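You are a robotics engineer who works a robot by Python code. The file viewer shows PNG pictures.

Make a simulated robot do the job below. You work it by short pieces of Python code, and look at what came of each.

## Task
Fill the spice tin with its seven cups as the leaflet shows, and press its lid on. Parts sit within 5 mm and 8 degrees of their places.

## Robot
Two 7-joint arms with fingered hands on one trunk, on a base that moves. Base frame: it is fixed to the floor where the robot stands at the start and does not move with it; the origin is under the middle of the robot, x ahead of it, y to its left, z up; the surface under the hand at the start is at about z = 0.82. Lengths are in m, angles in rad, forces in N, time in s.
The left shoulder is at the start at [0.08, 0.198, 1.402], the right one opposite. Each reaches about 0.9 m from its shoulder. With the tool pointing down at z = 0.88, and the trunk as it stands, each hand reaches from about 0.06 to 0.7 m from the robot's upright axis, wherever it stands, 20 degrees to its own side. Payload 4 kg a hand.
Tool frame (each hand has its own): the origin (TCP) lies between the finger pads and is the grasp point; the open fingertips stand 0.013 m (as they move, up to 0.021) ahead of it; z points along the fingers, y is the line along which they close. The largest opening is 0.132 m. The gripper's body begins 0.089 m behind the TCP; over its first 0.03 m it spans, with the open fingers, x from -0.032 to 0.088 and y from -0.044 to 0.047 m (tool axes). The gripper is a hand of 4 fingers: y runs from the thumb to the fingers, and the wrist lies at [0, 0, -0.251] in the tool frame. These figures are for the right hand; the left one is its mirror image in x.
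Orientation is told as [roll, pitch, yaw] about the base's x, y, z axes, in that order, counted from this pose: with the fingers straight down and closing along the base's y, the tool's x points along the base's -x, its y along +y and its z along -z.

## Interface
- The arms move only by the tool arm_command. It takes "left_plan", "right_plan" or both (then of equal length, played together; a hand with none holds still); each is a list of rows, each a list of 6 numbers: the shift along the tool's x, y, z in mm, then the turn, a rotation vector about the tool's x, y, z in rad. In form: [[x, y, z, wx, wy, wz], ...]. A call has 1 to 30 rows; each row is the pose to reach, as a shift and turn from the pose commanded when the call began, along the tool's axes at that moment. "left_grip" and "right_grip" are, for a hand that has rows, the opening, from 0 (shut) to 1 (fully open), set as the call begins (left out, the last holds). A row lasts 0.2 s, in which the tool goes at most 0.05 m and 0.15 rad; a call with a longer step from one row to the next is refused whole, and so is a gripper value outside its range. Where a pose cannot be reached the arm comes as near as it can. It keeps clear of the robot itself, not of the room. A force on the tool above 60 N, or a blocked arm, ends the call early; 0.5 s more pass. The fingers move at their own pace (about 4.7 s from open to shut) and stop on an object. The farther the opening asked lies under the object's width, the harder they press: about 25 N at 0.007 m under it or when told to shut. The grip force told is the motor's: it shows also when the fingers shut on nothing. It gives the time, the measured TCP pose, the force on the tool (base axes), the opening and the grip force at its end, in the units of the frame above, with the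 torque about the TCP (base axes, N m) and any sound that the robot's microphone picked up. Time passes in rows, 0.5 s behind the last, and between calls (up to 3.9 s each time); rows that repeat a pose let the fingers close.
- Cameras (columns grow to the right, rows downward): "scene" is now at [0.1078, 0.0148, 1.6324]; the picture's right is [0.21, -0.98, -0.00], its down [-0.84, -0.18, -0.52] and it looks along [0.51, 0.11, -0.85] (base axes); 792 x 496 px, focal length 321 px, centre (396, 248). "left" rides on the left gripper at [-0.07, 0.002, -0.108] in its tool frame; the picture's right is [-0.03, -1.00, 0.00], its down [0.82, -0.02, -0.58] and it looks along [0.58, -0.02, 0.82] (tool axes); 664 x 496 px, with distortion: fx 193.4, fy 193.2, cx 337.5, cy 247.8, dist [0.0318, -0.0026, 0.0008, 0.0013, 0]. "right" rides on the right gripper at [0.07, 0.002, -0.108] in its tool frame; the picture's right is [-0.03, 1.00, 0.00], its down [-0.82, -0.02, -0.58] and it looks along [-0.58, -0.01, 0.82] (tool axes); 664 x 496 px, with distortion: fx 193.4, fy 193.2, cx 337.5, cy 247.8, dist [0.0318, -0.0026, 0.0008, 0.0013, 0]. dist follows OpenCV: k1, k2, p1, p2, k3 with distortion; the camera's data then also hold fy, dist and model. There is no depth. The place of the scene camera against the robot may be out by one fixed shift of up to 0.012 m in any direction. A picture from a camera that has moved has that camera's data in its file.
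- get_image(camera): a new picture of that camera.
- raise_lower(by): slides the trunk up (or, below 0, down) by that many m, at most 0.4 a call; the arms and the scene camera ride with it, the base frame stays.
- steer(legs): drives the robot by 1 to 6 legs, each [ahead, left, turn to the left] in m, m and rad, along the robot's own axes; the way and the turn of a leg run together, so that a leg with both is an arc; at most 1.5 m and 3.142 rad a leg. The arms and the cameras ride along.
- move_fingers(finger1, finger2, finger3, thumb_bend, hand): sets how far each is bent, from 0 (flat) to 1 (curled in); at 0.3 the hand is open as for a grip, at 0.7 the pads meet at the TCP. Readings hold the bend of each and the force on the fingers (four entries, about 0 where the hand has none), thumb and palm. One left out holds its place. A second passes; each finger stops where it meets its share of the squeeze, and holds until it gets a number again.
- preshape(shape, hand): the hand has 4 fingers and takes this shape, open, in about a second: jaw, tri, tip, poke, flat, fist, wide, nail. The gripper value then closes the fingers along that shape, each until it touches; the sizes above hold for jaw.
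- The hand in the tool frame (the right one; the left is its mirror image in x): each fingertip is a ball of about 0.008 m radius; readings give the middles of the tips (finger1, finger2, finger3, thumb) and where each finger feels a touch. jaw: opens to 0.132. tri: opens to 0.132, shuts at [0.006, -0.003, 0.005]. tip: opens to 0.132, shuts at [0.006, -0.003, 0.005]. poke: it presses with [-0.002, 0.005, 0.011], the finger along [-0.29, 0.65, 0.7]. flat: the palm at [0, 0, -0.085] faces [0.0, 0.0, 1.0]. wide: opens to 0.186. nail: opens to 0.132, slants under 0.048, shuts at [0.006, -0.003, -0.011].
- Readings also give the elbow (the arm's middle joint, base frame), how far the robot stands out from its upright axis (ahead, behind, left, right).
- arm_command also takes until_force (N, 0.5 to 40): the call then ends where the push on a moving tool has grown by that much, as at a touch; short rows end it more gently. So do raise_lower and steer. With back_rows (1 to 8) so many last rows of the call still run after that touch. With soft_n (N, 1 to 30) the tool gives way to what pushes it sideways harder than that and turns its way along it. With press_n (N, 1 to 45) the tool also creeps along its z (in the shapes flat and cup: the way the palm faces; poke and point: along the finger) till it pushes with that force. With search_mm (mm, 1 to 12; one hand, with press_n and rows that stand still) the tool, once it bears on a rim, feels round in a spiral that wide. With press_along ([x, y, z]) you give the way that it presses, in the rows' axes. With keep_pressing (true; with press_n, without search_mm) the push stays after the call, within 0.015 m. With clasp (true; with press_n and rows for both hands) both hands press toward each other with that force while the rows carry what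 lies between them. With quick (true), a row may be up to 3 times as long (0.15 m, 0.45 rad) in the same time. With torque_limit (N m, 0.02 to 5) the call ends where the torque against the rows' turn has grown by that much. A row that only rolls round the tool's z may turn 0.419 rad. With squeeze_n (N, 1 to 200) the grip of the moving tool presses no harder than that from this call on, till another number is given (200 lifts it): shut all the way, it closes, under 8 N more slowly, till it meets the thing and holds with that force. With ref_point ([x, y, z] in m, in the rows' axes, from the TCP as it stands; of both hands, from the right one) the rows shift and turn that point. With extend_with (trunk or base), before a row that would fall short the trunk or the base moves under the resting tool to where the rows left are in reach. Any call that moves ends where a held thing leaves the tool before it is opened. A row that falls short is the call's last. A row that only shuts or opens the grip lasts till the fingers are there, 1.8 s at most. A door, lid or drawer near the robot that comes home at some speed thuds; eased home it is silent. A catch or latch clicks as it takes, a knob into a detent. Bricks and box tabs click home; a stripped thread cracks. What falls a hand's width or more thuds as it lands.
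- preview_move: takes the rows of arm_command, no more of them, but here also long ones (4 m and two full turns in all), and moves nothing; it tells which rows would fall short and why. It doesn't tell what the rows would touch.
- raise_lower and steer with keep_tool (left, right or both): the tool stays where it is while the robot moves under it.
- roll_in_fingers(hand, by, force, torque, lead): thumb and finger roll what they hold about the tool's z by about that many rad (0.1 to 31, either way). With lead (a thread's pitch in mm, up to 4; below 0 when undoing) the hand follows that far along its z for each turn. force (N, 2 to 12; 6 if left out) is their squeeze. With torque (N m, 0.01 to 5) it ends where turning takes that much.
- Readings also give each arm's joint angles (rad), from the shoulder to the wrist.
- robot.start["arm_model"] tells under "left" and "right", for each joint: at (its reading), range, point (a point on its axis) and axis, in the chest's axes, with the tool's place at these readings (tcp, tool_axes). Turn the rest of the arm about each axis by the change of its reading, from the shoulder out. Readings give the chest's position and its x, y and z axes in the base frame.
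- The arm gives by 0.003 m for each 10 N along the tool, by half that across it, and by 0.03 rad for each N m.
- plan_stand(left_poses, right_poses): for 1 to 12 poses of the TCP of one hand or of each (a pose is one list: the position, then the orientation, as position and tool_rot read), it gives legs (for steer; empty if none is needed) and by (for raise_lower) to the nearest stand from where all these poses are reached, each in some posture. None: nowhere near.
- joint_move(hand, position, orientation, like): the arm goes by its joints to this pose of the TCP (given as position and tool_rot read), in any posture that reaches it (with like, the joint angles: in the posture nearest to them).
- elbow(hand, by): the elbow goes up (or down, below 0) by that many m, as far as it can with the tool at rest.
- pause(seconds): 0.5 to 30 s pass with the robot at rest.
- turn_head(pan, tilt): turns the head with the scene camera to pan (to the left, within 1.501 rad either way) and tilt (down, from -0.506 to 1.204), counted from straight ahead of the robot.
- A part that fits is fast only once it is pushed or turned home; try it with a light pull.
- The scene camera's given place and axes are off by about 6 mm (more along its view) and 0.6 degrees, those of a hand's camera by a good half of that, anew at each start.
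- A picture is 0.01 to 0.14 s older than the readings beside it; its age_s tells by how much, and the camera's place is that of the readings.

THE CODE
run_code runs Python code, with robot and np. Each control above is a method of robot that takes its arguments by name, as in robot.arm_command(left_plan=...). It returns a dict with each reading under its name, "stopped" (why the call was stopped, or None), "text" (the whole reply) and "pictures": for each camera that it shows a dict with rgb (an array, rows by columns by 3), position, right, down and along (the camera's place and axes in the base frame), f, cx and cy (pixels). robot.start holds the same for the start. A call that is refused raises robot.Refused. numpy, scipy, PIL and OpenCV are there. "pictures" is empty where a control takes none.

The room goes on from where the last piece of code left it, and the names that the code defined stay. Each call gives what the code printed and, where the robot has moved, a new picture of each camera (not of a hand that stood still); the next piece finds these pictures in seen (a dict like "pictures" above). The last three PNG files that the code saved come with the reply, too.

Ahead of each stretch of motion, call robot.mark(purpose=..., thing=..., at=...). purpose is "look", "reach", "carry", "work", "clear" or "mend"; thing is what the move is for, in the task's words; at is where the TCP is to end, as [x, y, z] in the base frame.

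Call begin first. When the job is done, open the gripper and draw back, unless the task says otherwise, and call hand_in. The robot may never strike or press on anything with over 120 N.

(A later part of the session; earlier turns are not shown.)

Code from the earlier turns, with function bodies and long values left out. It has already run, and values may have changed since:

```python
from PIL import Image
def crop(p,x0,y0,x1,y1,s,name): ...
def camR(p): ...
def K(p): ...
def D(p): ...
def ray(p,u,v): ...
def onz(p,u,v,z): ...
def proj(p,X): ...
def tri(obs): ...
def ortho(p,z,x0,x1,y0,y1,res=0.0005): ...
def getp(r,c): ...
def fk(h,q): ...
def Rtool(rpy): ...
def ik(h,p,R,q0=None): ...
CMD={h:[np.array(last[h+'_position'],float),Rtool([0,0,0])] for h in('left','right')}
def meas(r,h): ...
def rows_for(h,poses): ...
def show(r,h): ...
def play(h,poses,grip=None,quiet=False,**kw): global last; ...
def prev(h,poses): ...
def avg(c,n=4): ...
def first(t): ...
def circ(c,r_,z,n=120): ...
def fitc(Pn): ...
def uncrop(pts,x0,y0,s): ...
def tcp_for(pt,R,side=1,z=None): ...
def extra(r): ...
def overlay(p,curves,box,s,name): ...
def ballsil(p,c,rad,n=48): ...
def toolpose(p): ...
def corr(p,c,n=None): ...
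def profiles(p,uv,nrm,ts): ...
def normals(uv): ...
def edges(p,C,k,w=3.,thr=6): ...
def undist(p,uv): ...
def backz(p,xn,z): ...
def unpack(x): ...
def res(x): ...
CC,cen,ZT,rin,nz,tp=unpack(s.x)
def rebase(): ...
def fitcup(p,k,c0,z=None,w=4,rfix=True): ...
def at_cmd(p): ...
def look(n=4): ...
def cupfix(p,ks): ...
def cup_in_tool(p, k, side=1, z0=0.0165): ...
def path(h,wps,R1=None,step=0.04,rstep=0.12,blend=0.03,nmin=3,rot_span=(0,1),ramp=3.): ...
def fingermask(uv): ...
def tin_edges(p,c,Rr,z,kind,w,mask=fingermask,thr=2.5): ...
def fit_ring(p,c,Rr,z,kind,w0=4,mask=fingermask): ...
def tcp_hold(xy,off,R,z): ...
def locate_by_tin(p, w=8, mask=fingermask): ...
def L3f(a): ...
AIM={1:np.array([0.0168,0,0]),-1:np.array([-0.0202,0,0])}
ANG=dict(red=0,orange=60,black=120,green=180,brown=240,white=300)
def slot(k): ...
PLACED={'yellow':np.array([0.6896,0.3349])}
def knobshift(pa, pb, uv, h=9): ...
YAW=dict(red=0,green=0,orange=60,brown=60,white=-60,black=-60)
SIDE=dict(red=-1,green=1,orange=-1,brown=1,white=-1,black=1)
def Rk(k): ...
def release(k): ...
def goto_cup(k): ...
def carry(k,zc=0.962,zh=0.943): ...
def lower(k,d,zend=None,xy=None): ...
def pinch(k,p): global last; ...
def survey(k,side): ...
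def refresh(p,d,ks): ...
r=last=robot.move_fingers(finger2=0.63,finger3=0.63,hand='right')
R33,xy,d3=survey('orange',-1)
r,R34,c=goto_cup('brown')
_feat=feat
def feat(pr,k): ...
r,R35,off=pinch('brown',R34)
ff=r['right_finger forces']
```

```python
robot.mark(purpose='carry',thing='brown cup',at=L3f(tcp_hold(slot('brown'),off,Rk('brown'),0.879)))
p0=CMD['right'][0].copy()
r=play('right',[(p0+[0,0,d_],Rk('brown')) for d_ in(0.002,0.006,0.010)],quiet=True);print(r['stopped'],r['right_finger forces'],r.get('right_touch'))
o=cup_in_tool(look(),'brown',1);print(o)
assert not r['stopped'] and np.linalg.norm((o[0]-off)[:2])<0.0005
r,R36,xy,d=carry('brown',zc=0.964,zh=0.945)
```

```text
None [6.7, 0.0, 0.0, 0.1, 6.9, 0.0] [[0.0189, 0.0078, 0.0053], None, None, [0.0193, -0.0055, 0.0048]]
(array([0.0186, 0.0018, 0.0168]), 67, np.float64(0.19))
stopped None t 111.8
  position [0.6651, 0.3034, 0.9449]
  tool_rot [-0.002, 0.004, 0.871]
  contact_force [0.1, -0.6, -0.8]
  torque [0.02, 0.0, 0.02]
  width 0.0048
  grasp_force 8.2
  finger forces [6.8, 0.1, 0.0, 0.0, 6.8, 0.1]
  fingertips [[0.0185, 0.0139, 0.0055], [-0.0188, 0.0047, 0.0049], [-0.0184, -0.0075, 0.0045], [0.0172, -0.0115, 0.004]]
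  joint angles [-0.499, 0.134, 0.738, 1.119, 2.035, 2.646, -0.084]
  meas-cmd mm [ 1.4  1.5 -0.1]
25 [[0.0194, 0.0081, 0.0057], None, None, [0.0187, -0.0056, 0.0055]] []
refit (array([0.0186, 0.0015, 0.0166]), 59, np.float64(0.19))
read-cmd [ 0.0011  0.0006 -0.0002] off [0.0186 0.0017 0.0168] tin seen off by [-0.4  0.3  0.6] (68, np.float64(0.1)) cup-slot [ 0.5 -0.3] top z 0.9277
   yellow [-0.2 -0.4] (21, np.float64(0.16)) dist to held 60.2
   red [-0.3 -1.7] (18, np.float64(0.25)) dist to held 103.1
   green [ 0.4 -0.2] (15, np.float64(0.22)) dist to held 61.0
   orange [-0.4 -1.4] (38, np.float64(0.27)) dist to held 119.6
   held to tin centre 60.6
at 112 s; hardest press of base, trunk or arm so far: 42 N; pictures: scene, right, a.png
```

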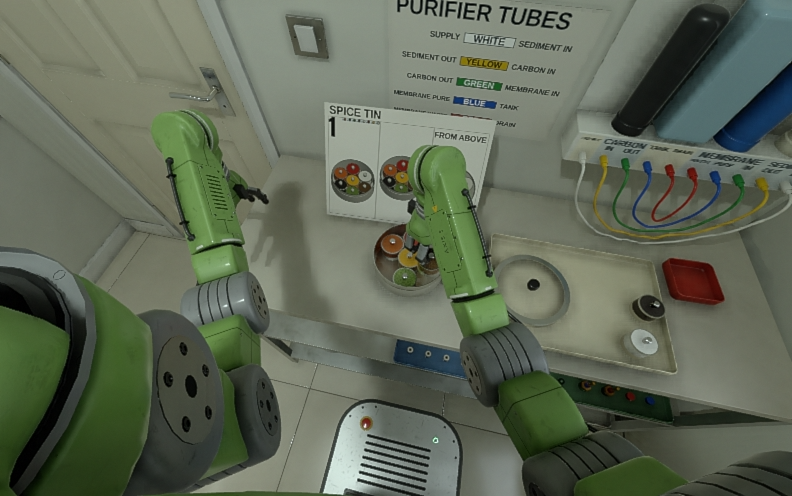

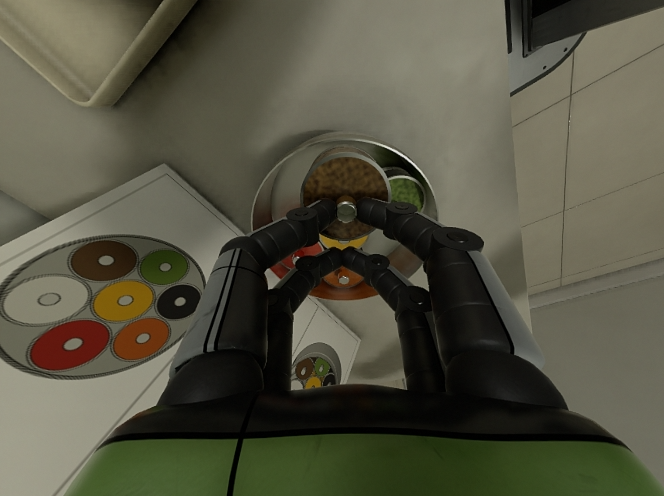

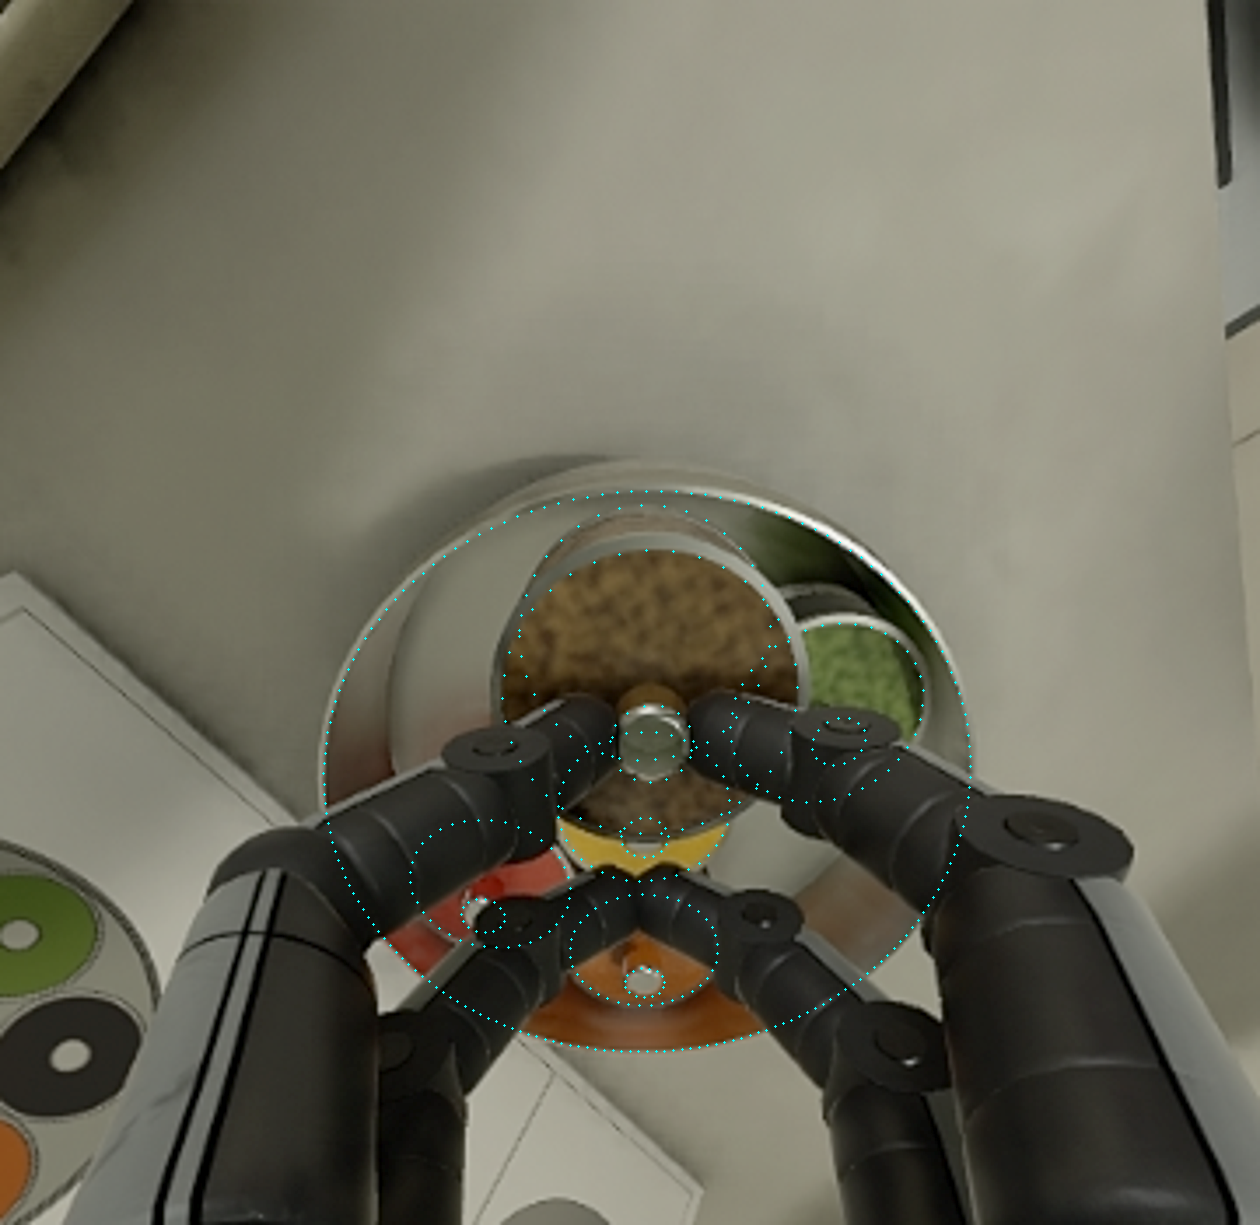

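```python
def foot_profile(p,off,side):
    # radial position of the foot's near edge against the level model (px, outward positive)
    X=p['tcp']+p['R']@off;a=np.radians(np.arange(-30,31,3.))
    C=X+(np.c_[.029*np.cos(a),.029*np.sin(a),0*a+.0385])@p['R'].T
    uv=proj(p,C);uv2=proj(p,C+p['R'][:,0]*0.001);n=uv2-uv   # px per mm of shift along tool x
    ts=np.arange(-5,3.01,0.25);pr=profiles(p,uv,n,ts).mean(-1).mean(0)
    return ts,pr
import matplotlib;matplotlib.use('Agg')
```

```text
Traceback (most recent call last):
  File "code54", line 9, in <module>
    import matplotlib;matplotlib.use('Agg')
    ^^^^^^^^^^^^^^^^^
ModuleNotFoundError: No module named 'matplotlib'
at 112 s; hardest press of base, trunk or arm so far: 42 N; pictures: none, as the robot has not moved
```

```python
def footcrop(ps_,offs,name,box=(295,135,400,250)):
    ims=[]
    for p,o in zip(ps_,offs):
        X=p['tcp']+p['R']@o;overlay(p,[circ(X,.0273,X[2],40),circ(X,.007,X[2]+.0155,16),circ(X,.029,X[2]-.0385,40)],box,7,'/tmp/t.png');ims.append(np.array(Image.open('/tmp/t.png')))
    Image.fromarray(np.hstack(ims)).save(name)
for p in (R35,R36):
    ts,pr=foot_profile(p,off,1);print(dict(zip(ts[::2].tolist(),pr[::2].round().tolist())))
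footcrop([R35,R36],[off,off],'a.png')
```

```text
{-5.0: 52.0, -4.5: 47.0, -4.0: 44.0, -3.5: 43.0, -3.0: 42.0, -2.5: 41.0, -2.0: 38.0, -1.5: 41.0, -1.0: 51.0, -0.5: 59.0, 0.0: 48.0, 0.5: 25.0, 1.0: 17.0, 1.5: 18.0, 2.0: 20.0, 2.5: 21.0, 3.0: 23.0}
{-5.0: 97.0, -4.5: 88.0, -4.0: 80.0, -3.5: 75.0, -3.0: 73.0, -2.5: 72.0, -2.0: 70.0, -1.5: 73.0, -1.0: 79.0, -0.5: 78.0, 0.0: 76.0, 0.5: 74.0, 1.0: 74.0, 1.5: 72.0, 2.0: 70.0, 2.5: 71.0, 3.0: 79.0}
at 112 s; hardest press of base, trunk or arm so far: 42 N; pictures: t.png, a.png
```

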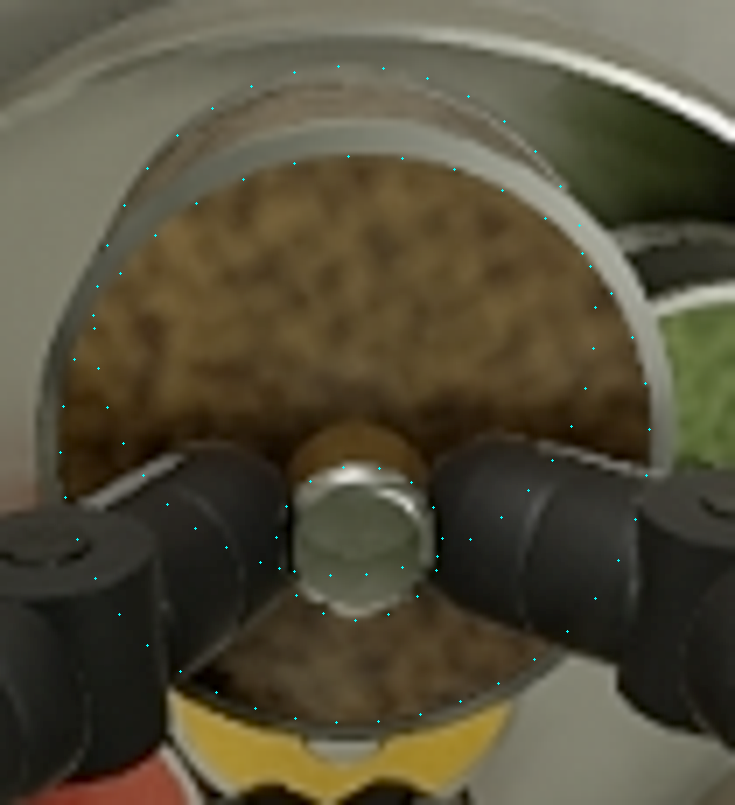

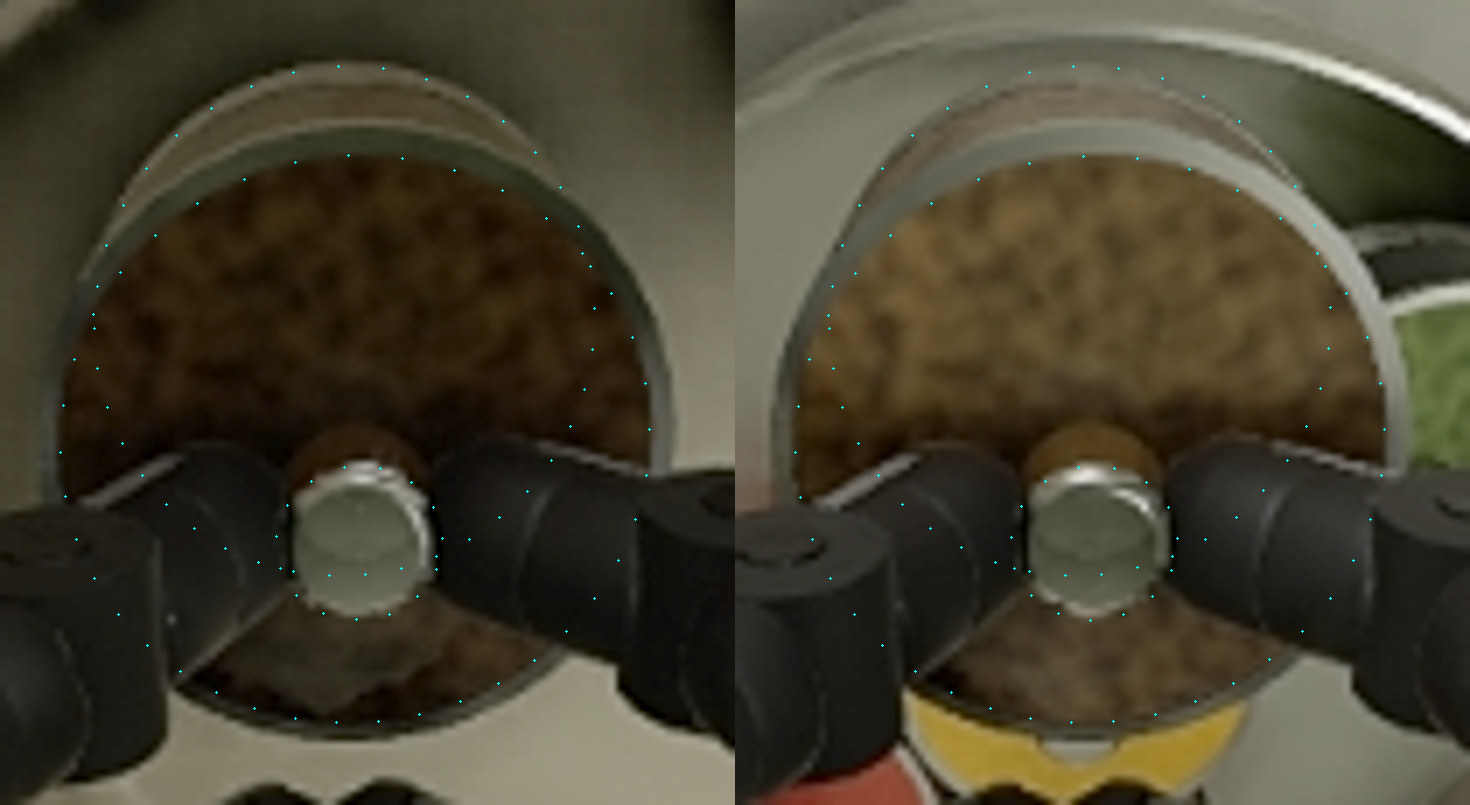

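```python
off=np.array([0.0187,0.0016,0.0167])
ANG['brown']=239.7
r,R37,xy,d2=lower('brown',d,zend=0.921+d[2])
assert not r['stopped'] and np.linalg.norm(xy-slot('brown'))<0.0012
r,R38,xy,d3=lower('brown',0.3*d+0.7*d2,zend=ZT+off[2]+d2[2])
```

```text
stopped None t 113.4
  position [0.6641, 0.3025, 0.9203]
  tool_rot [-0.002, 0.006, 0.871]
  contact_force [0.1, 0.3, -0.2]
  torque [0.03, 0.03, -0.02]
  width 0.0048
  grasp_force 7.5
  finger forces [6.9, 0.0, 0.1, 0.1, 6.8, 0.0]
  fingertips [[0.0185, 0.0139, 0.0055], [-0.0188, 0.0047, 0.0049], [-0.0184, -0.0075, 0.0045], [0.0172, -0.0115, 0.004]]
  joint angles [-0.497, 0.15, 0.641, 1.162, 2.114, 2.552, -0.005]
  meas-cmd mm [ 1.1 -0.1 -1.3]
6 [[0.0187, 0.0083, 0.0049], None, None, [0.0189, -0.0054, 0.0049]]
refit (array([0.0185, 0.0015, 0.0161]), 65, np.float64(0.19))
read-cmd [ 0.0002 -0.0011  0.0004] off [0.0187 0.0016 0.0167] tin seen off by [0.3 1.7 1.6] (56, np.float64(0.07)) cup-slot [-0.7 -1.5] top z 0.9034
   yellow [-0.2 -0.1] (22, np.float64(0.15)) dist to held 62.0
   red [-0.2  0.3] (21, np.float64(0.19)) dist to held 105.5
   green [-0.2  0.2] (27, np.float64(0.17)) dist to held 62.0
   orange [-0.4 -1.1] (65, np.float64(0.2)) dist to held 121.4
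   held to tin centre 62.2
Traceback (most recent call last):
  File "code56", line 5, in <module>
    assert not r['stopped'] and np.linalg.norm(xy-slot('brown'))<0.0012
           ^^^^^^^^^^^^^^^^^^^^^^^^^^^^^^^^^^^^^^^^^^^^^^^^^^^^^^^^^^^^
AssertionError
at 113 s; hardest press of base, trunk or arm so far: 42 N; pictures: scene, right, a.png
```

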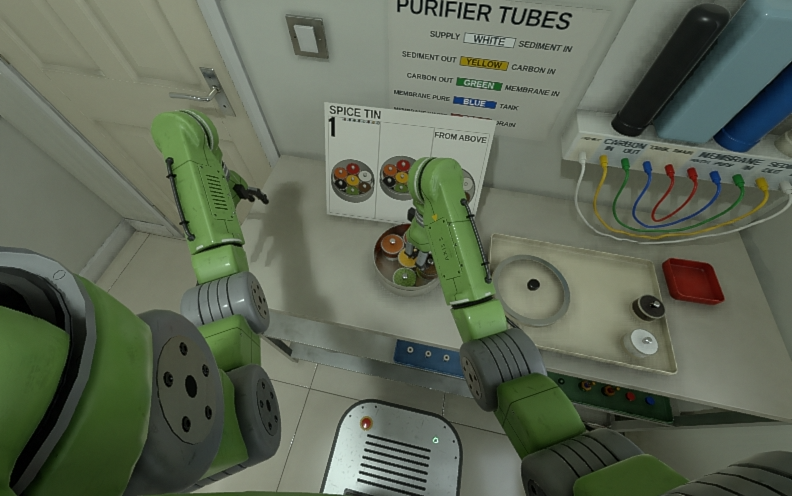

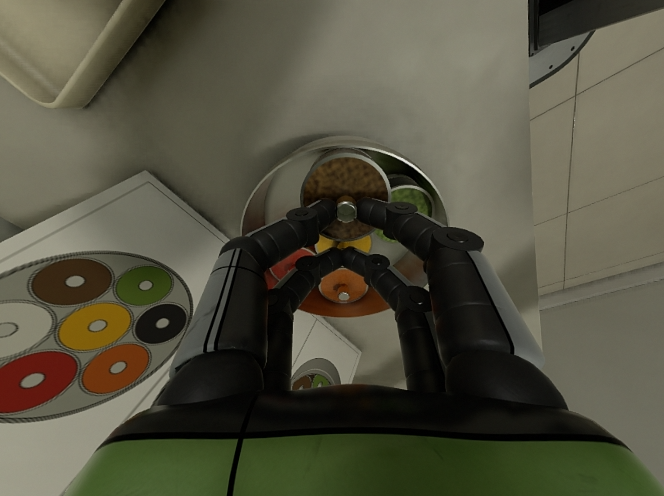

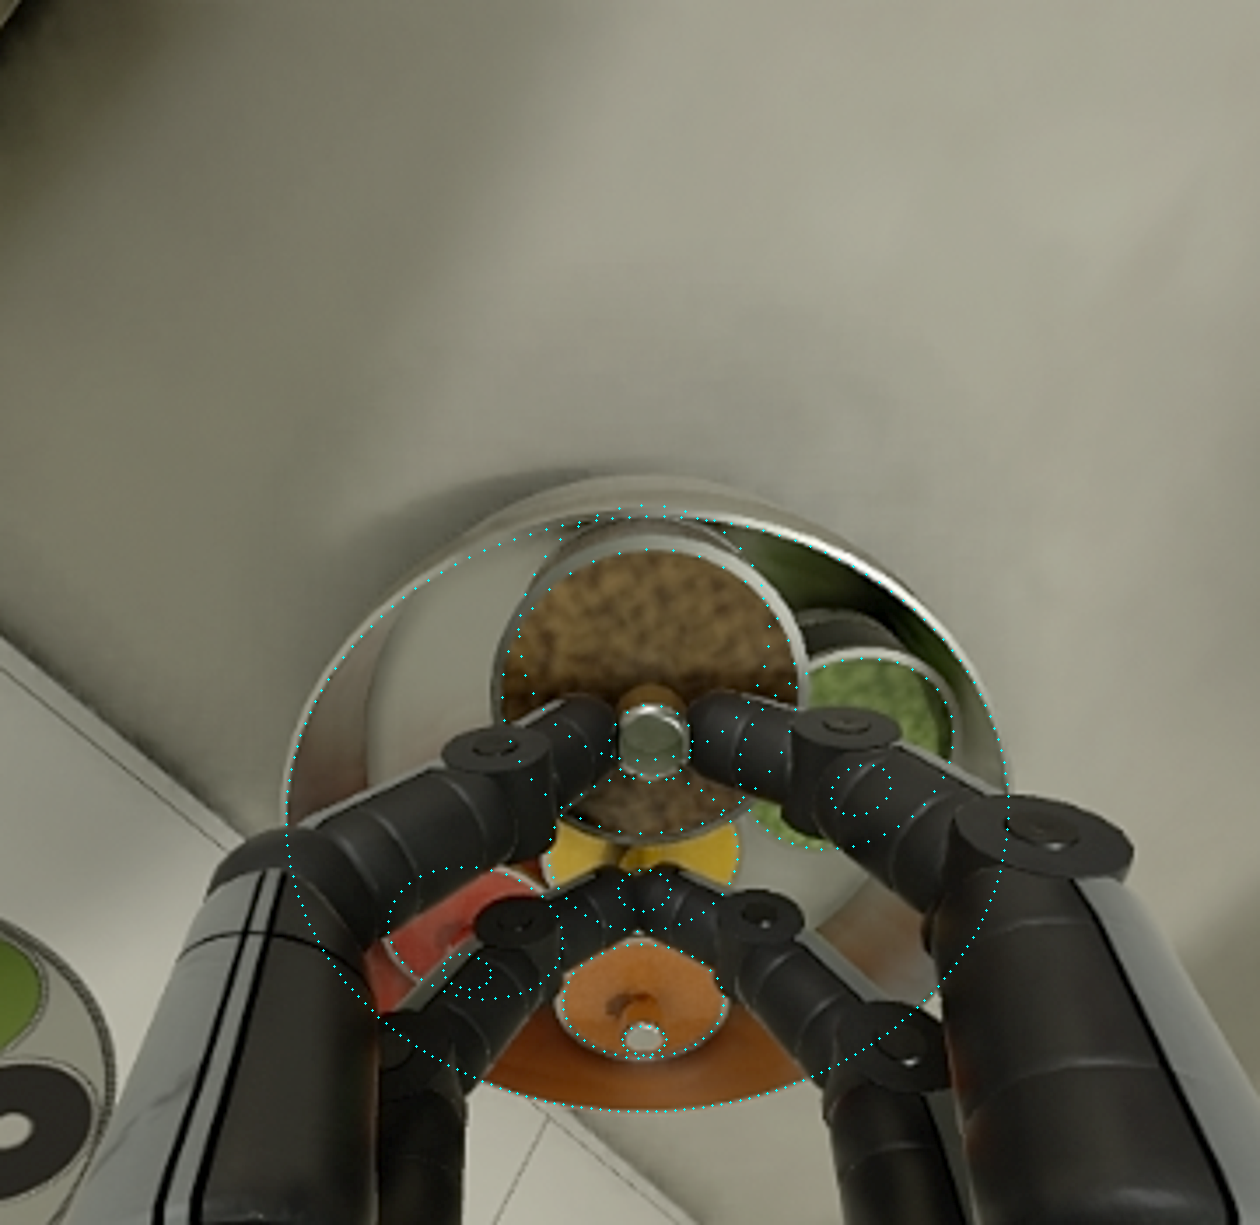

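```python
r,R38,xy,d3=lower('brown',0.15*d+0.85*d2,zend=ZT+off[2]+d2[2])
```

```text
stopped None t 115.9
  position [0.665, 0.3039, 0.8792]
  tool_rot [-0.002, 0.006, 0.871]
  contact_force [0.0, 1.0, -0.7]
  torque [-0.01, -0.04, 0.01]
  width 0.0048
  grasp_force 8.8
  finger forces [6.9, 0.0, 0.1, 0.0, 6.8, 0.0]
  fingertips [[0.0185, 0.0139, 0.0055], [-0.0188, 0.0047, 0.0049], [-0.0184, -0.0075, 0.0045], [0.0172, -0.0115, 0.004]]
  joint angles [-0.503, 0.188, 0.494, 1.178, 2.25, 2.368, 0.136]
  meas-cmd mm [ 1.3  0.2 -0.6]
10 [[0.0187, 0.0074, 0.0045], None, None, [0.0193, -0.0052, 0.0047]]
refit (array([0.0185, 0.0016, 0.0168]), 64, np.float64(0.17))
read-cmd [ 0.0008  0.0008 -0.0006] off [0.0187 0.0016 0.0167] tin seen off by [-0.3  0.3  1.3] (54, np.float64(0.06)) cup-slot [0.5 1.1] top z 0.8619
   yellow [-0.5 -0.5] (42, np.float64(0.16)) dist to held 58.8
   red [-0.2 -0.7] (35, np.float64(0.17)) dist to held 103.3
   green [-0.2 -0.4] (36, np.float64(0.18)) dist to held 59.3
   orange [-0.6 -1.1] (65, np.float64(0.17)) dist to held 118.6
   held to tin centre 59.5
at 116 s; hardest press of base, trunk or arm so far: 42 N; pictures: scene, right, a.png
```

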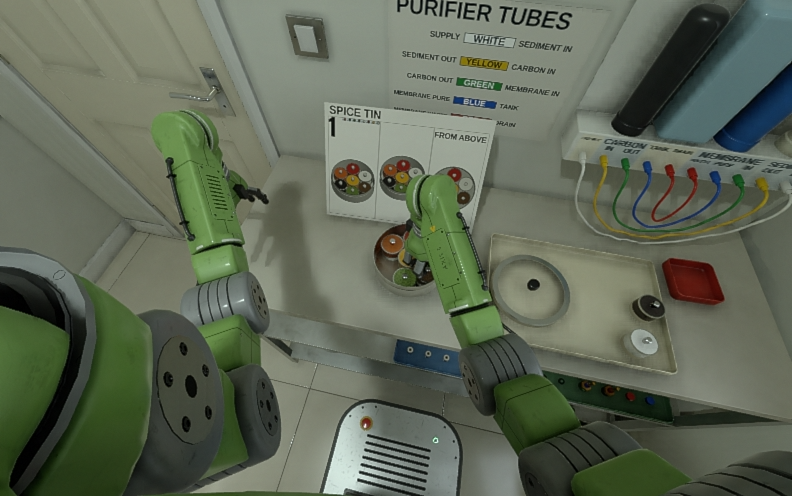

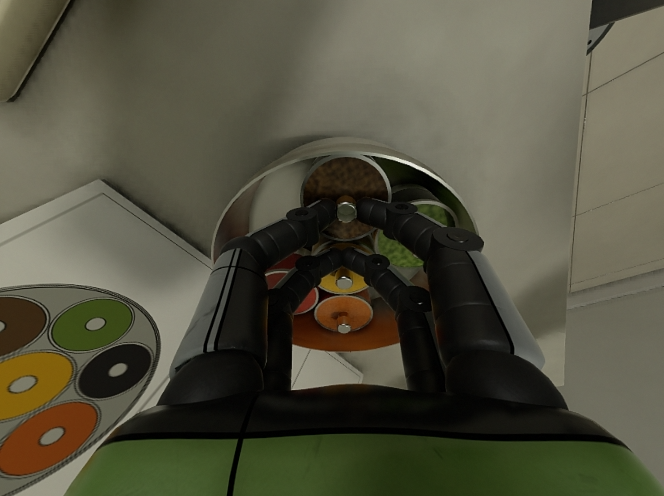

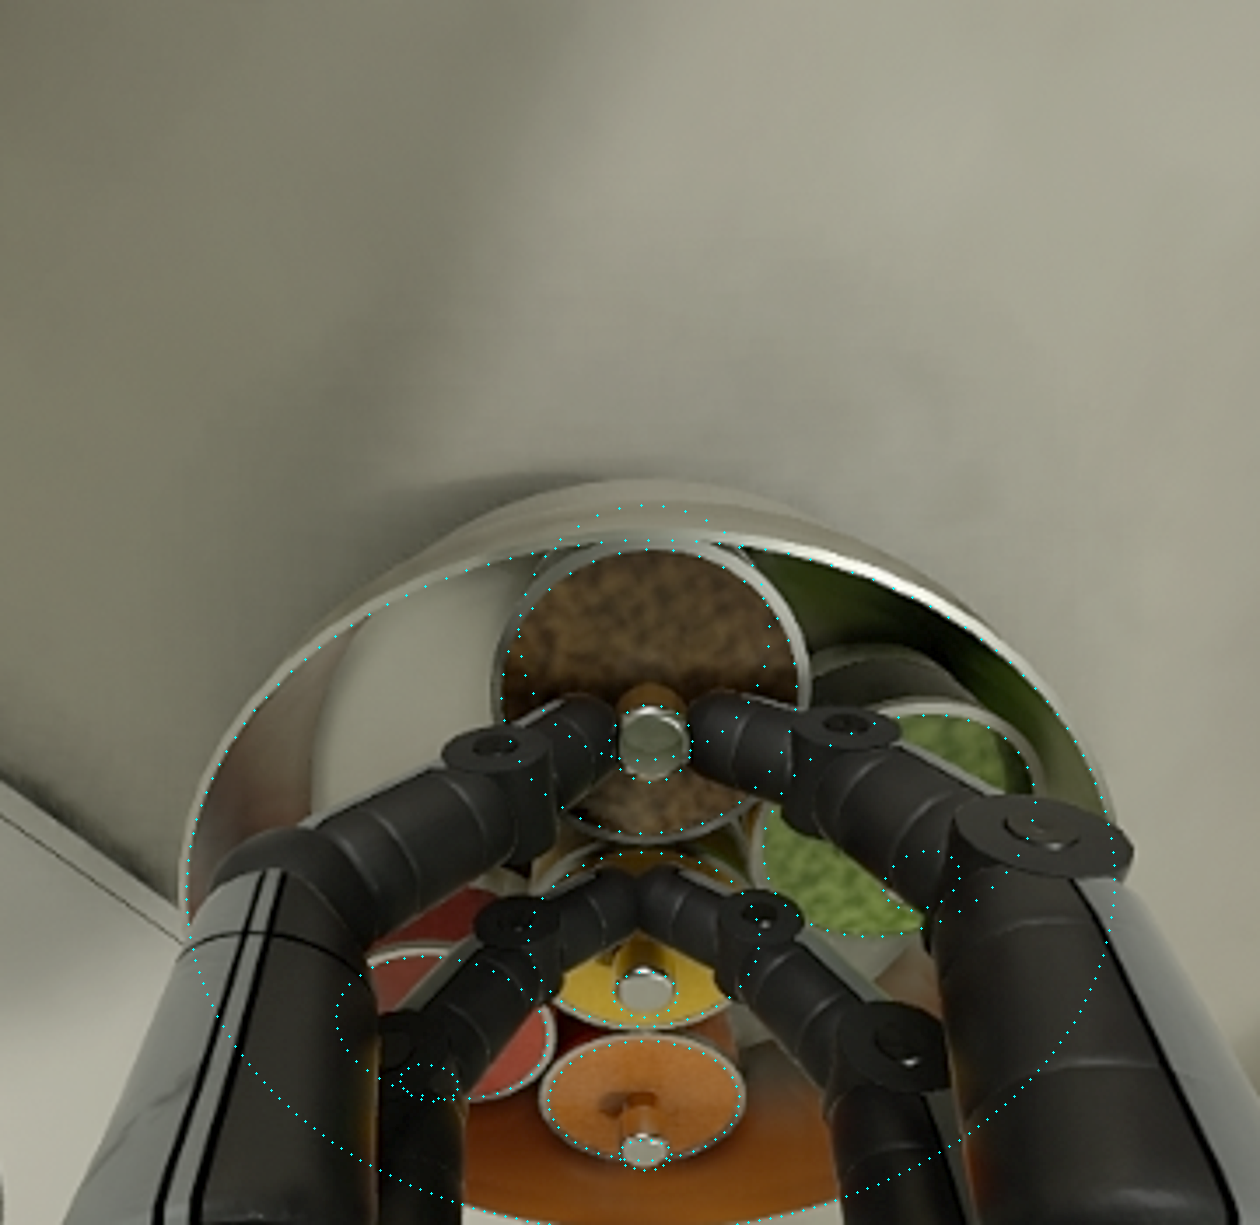

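```python
PLACED['brown']=xy
YAW.update(white=120,black=120);SIDE.update(white=1,black=-1)
R39=release('brown')
CMD['right'][0][2]-=0.001
r,R40,c=goto_cup('white')
```

```text
None 0.0228 [0.1, 0.1, 0.0, 0.1, 0.1, 0.0] [[0.0182, 0.0182, 0.005], [-0.0183, 0.019, 0.0057], [-0.018, -0.0198, 0.0047], [0.0183, -0.0188, 0.0053]]
stopped None t 121.6
  position [0.4892, -0.1734, 0.8981]
  tool_rot [0.002, 0.003, 1.917]
  contact_force [0.2, 0.1, -0.5]
  torque [0.0, -0.01, -0.02]
  width 0.0228
  grasp_force 0.1
  finger forces [0.0, 0.0, 0.1, 0.0, 0.0, 0.0]
  fingertips [[0.0182, 0.0182, 0.005], [-0.0183, 0.019, 0.0057], [-0.018, -0.0198, 0.0047], [0.0183, -0.0188, 0.0053]]
  joint angles [0.707, -0.211, 1.11, 0.915, 2.316, 2.278, -2.056]
  meas-cmd mm [-0.9 -1.5  1.1]
[]
[ 0.0005 -0.0014  0.0015]
   white [-1.   2.4] 0.03 54 0.11
at 122 s; hardest press of base, trunk or arm so far: 42 N; pictures: scene, right, a.png, b.png
```

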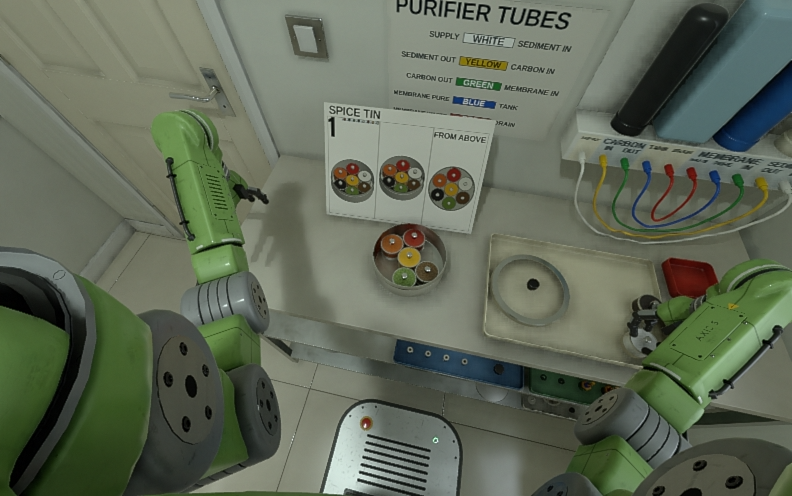

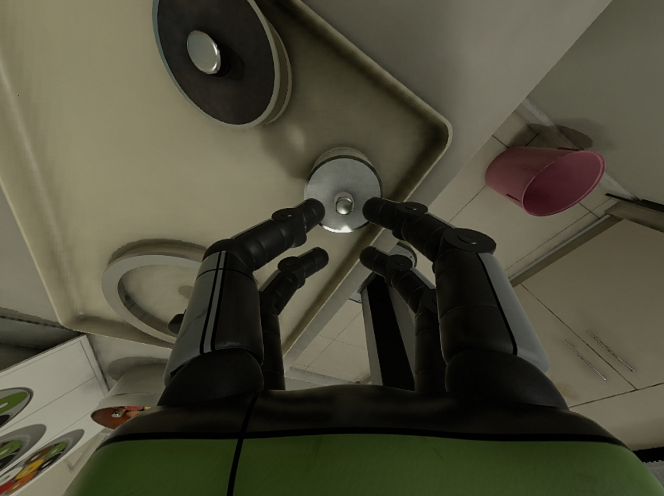

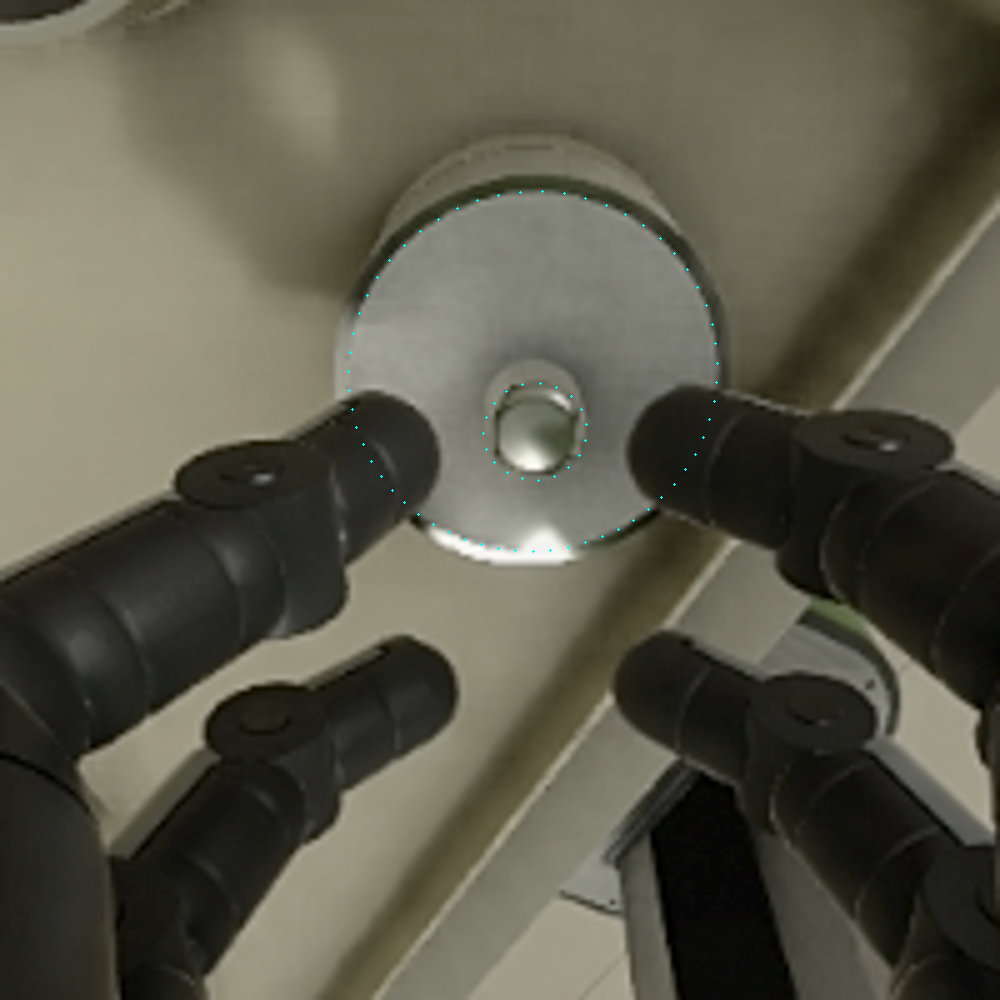

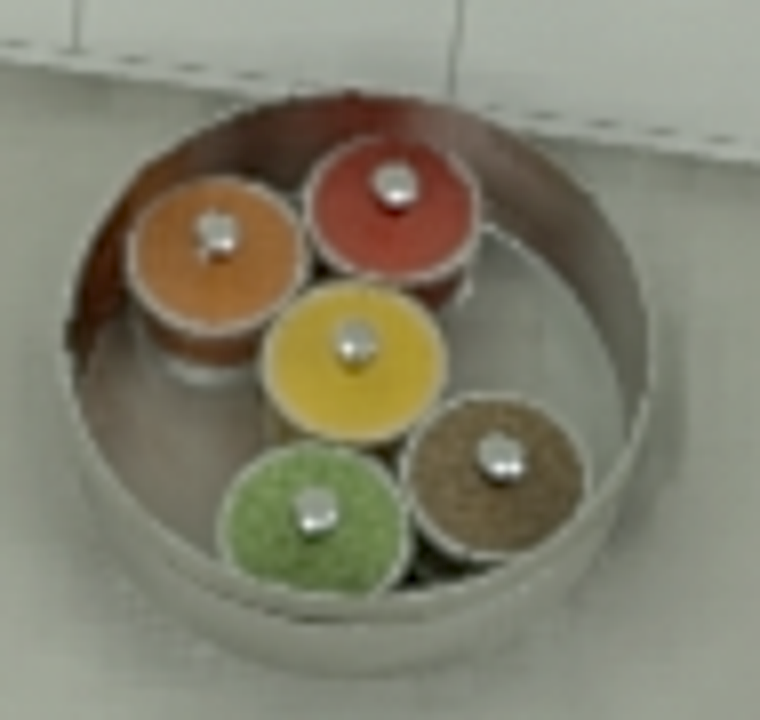

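```python
AIM[1]=np.array([0.0163,0.0009,0])
print(cup_in_tool(R40,'white',1,0.0355))
r,R41,off=pinch('white',R40)
ff=r['right_finger forces'];assert not r['stopped'] and min(ff[0],ff[4])>6 and abs(off[0]-0.0166)<0.002 and r['right_width']<0.009
SP=0.0609
r,R42,xy,d=carry('white',zc=0.964,zh=0.945)
```

```text
(array([0.0146, 0.0007, 0.0353]), 52, np.float64(0.11))
cup seen [ 0.4944 -0.186   0.8617] (52, np.float64(0.11))
None [0.1, 0.0, 0.1, 0.1, 0.1, 0.1] None
before closing (array([0.0167, 0.002 , 0.0167]), 50, np.float64(0.07))
None 0.0058 [7.2, 0.0, 0.0, 0.0, 7.2, 0.0] [[0.0178, 0.0093, 0.0056], None, None, [0.017, -0.0043, 0.0042]] [[0.0174, 0.015, 0.0049], [-0.0182, 0.0057, 0.0042], [-0.0179, -0.0063, 0.0042], [0.0174, -0.0094, 0.0056]]
held (array([0.0168, 0.0026, 0.0162]), 64, np.float64(0.12))
stopped None t 131.6
  position [0.7065, 0.2939, 0.9464]
  tool_rot [0.002, 0.003, 1.917]
  contact_force [-0.2, -0.5, -1.5]
  torque [-0.01, -0.01, -0.03]
  width 0.0058
  grasp_force 8.5
  finger forces [7.2, 0.0, 0.1, 0.0, 7.1, 0.0]
  fingertips [[0.0174, 0.015, 0.0049], [-0.0182, 0.0057, 0.0042], [-0.0179, -0.0063, 0.0042], [0.0174, -0.0094, 0.0056]]
  joint angles [-0.456, 0.237, 0.824, 0.833, 2.211, 2.421, -0.995]
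  meas-cmd mm [-0.2  0.1  1.4]
25 [[0.018, 0.0094, 0.0057], None, None, [0.0179, -0.0044, 0.0043]] []
refit (array([0.0169, 0.0026, 0.0162]), 61, np.float64(0.12))
read-cmd [0.0016 0.0003 0.0024] off [0.0168 0.0026 0.0162] tin seen off by [-0.7  0.9 -1.4] (57, np.float64(0.08)) cup-slot [ 0.7 -1. ] top z 0.9303
   yellow [ 0.3 -0.5] (22, np.float64(0.17)) dist to held 61.7
   red [ 0.2 -0.2] (38, np.float64(0.12)) dist to held 60.4
   green [0.6 0.5] (24, np.float64(0.22)) dist to held 106.5
   orange [ 1.6 -2.4] (18, np.float64(0.27)) dist to held 104.2
   brown [0.7 0.2] (16, np.float64(0.1)) dist to held 61.1
   held to tin centre 62.0
at 132 s; hardest press of base, trunk or arm so far: 42 N; pictures: scene, right, b.png, a.png
```

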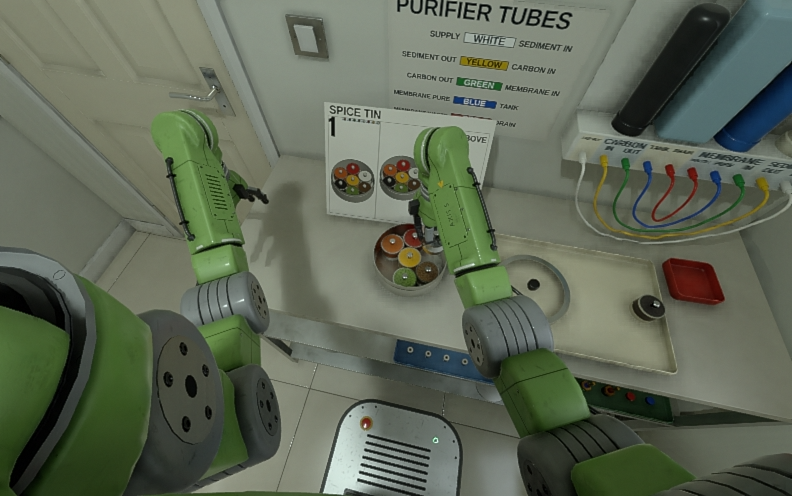

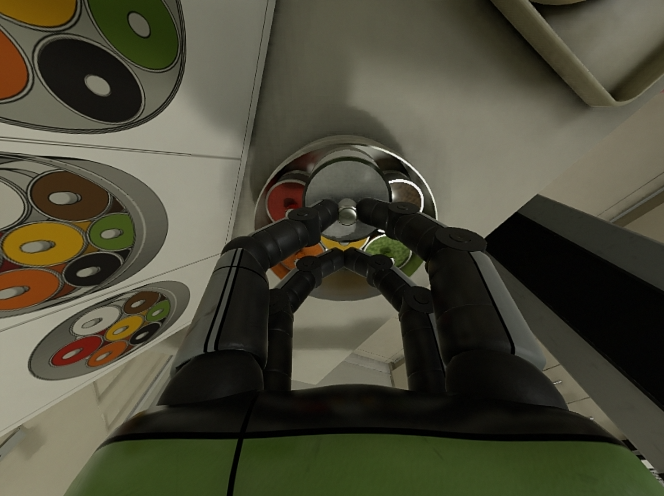

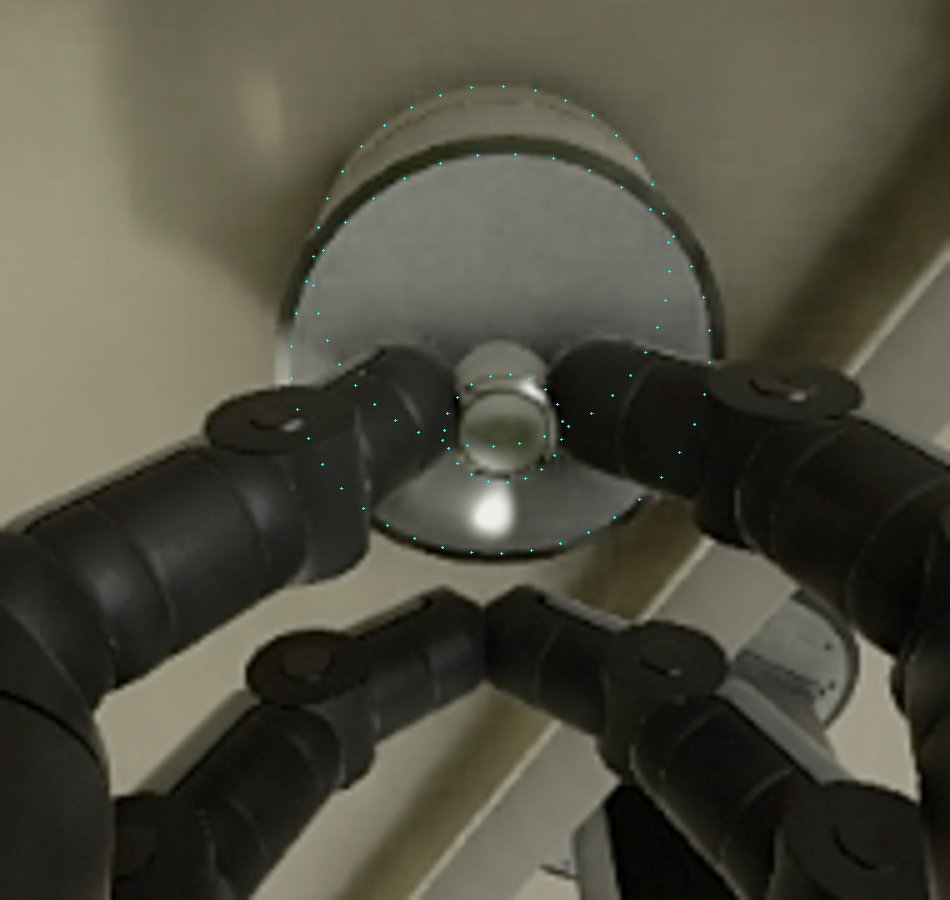

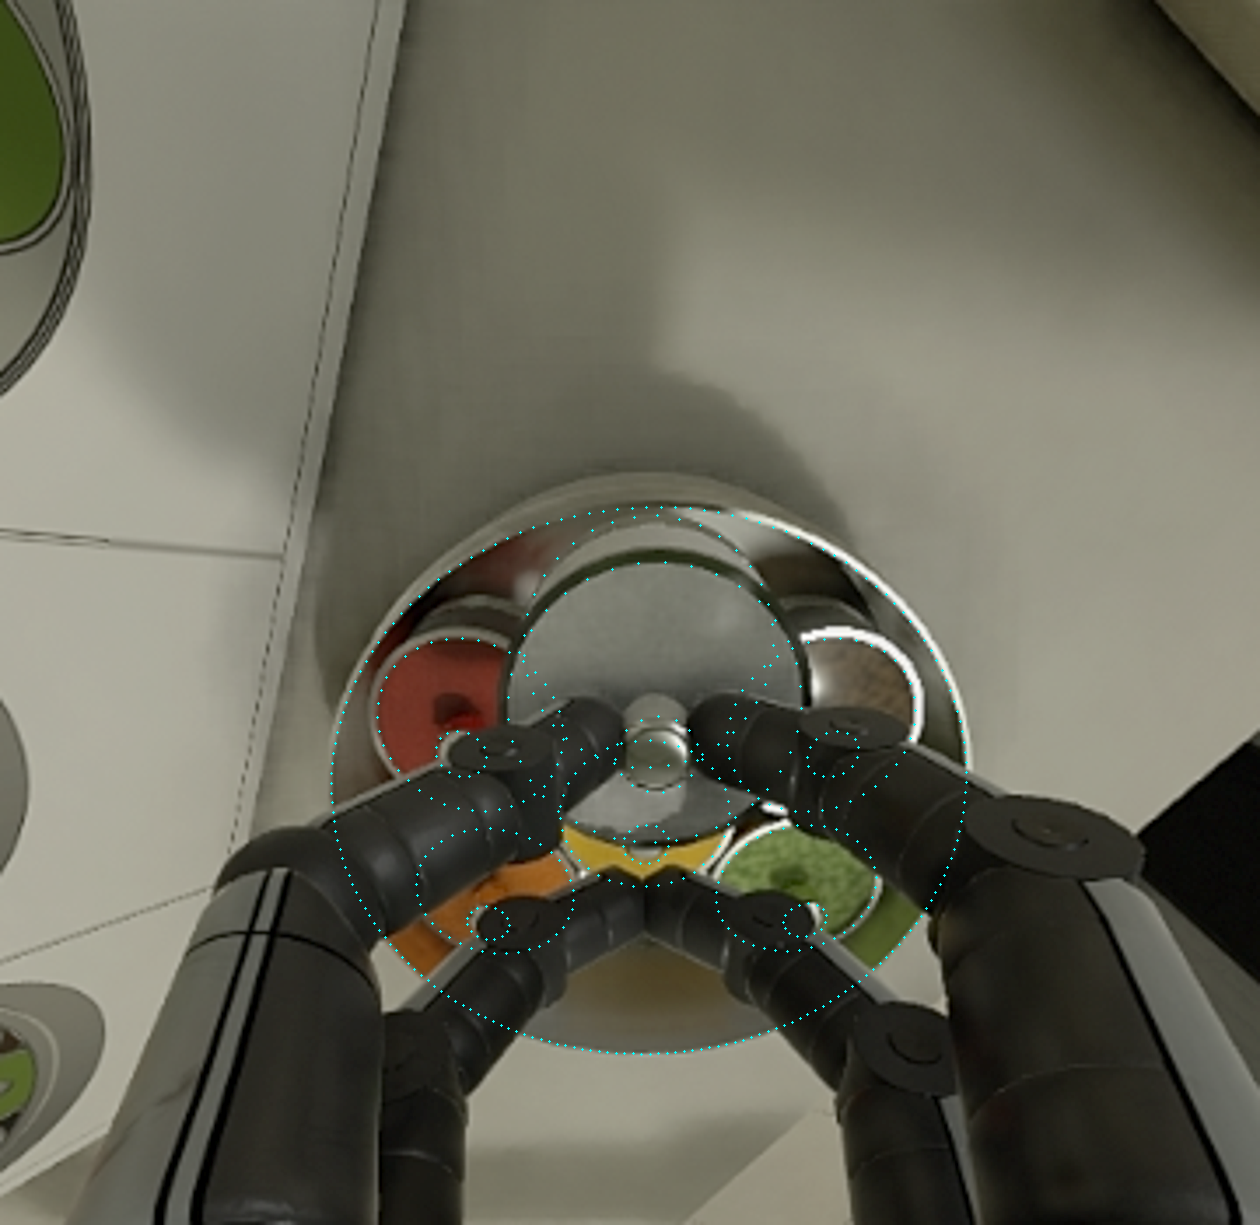

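```python
SP=0.0611;ANG['white']=299.9
d[:2]*=0.8
r,R43,xy,d2=lower('white',d,zend=0.9205+d[2])
```

```text
stopped None t 133.2
  position [0.706, 0.2946, 0.919]
  tool_rot [0.004, 0.003, 1.917]
  contact_force [0.4, 0.1, 0.8]
  torque [0.02, 0.01, 0.0]
  width 0.0058
  grasp_force 8.0
  finger forces [7.1, 0.0, 0.0, 0.1, 7.2, 0.1]
  fingertips [[0.0174, 0.015, 0.0049], [-0.0182, 0.0057, 0.0042], [-0.0179, -0.0063, 0.0042], [0.0174, -0.0094, 0.0056]]
  joint angles [-0.456, 0.244, 0.74, 0.857, 2.278, 2.33, -0.93]
  meas-cmd mm [-0.2  0.3 -0.1]
6 [[0.0176, 0.0091, 0.0055], None, None, [0.0181, -0.005, 0.0045]]
refit (array([0.0168, 0.0026, 0.0157]), 60, np.float64(0.12))
read-cmd [ 0.0021 -0.0004  0.0011] off [0.0168 0.0026 0.0162] tin seen off by [-0.6  1.6  0.4] (51, np.float64(0.08)) cup-slot [ 0.1 -0.9] top z 0.9026
   yellow [ 0.2 -0.3] (21, np.float64(0.14)) dist to held 61.9
   red [ 0.2 -0.2] (26, np.float64(0.07)) dist to held 61.0
   green [ 0.7 -0.3] (33, np.float64(0.15)) dist to held 105.6
   orange [-0.2 -0.7] (21, np.float64(0.21)) dist to held 105.7
   brown [ 1.4 -0.8] (26, np.float64(0.25)) dist to held 59.6
   held to tin centre 62.0
at 133 s; hardest press of base, trunk or arm so far: 42 N; pictures: scene, right, a.png
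```

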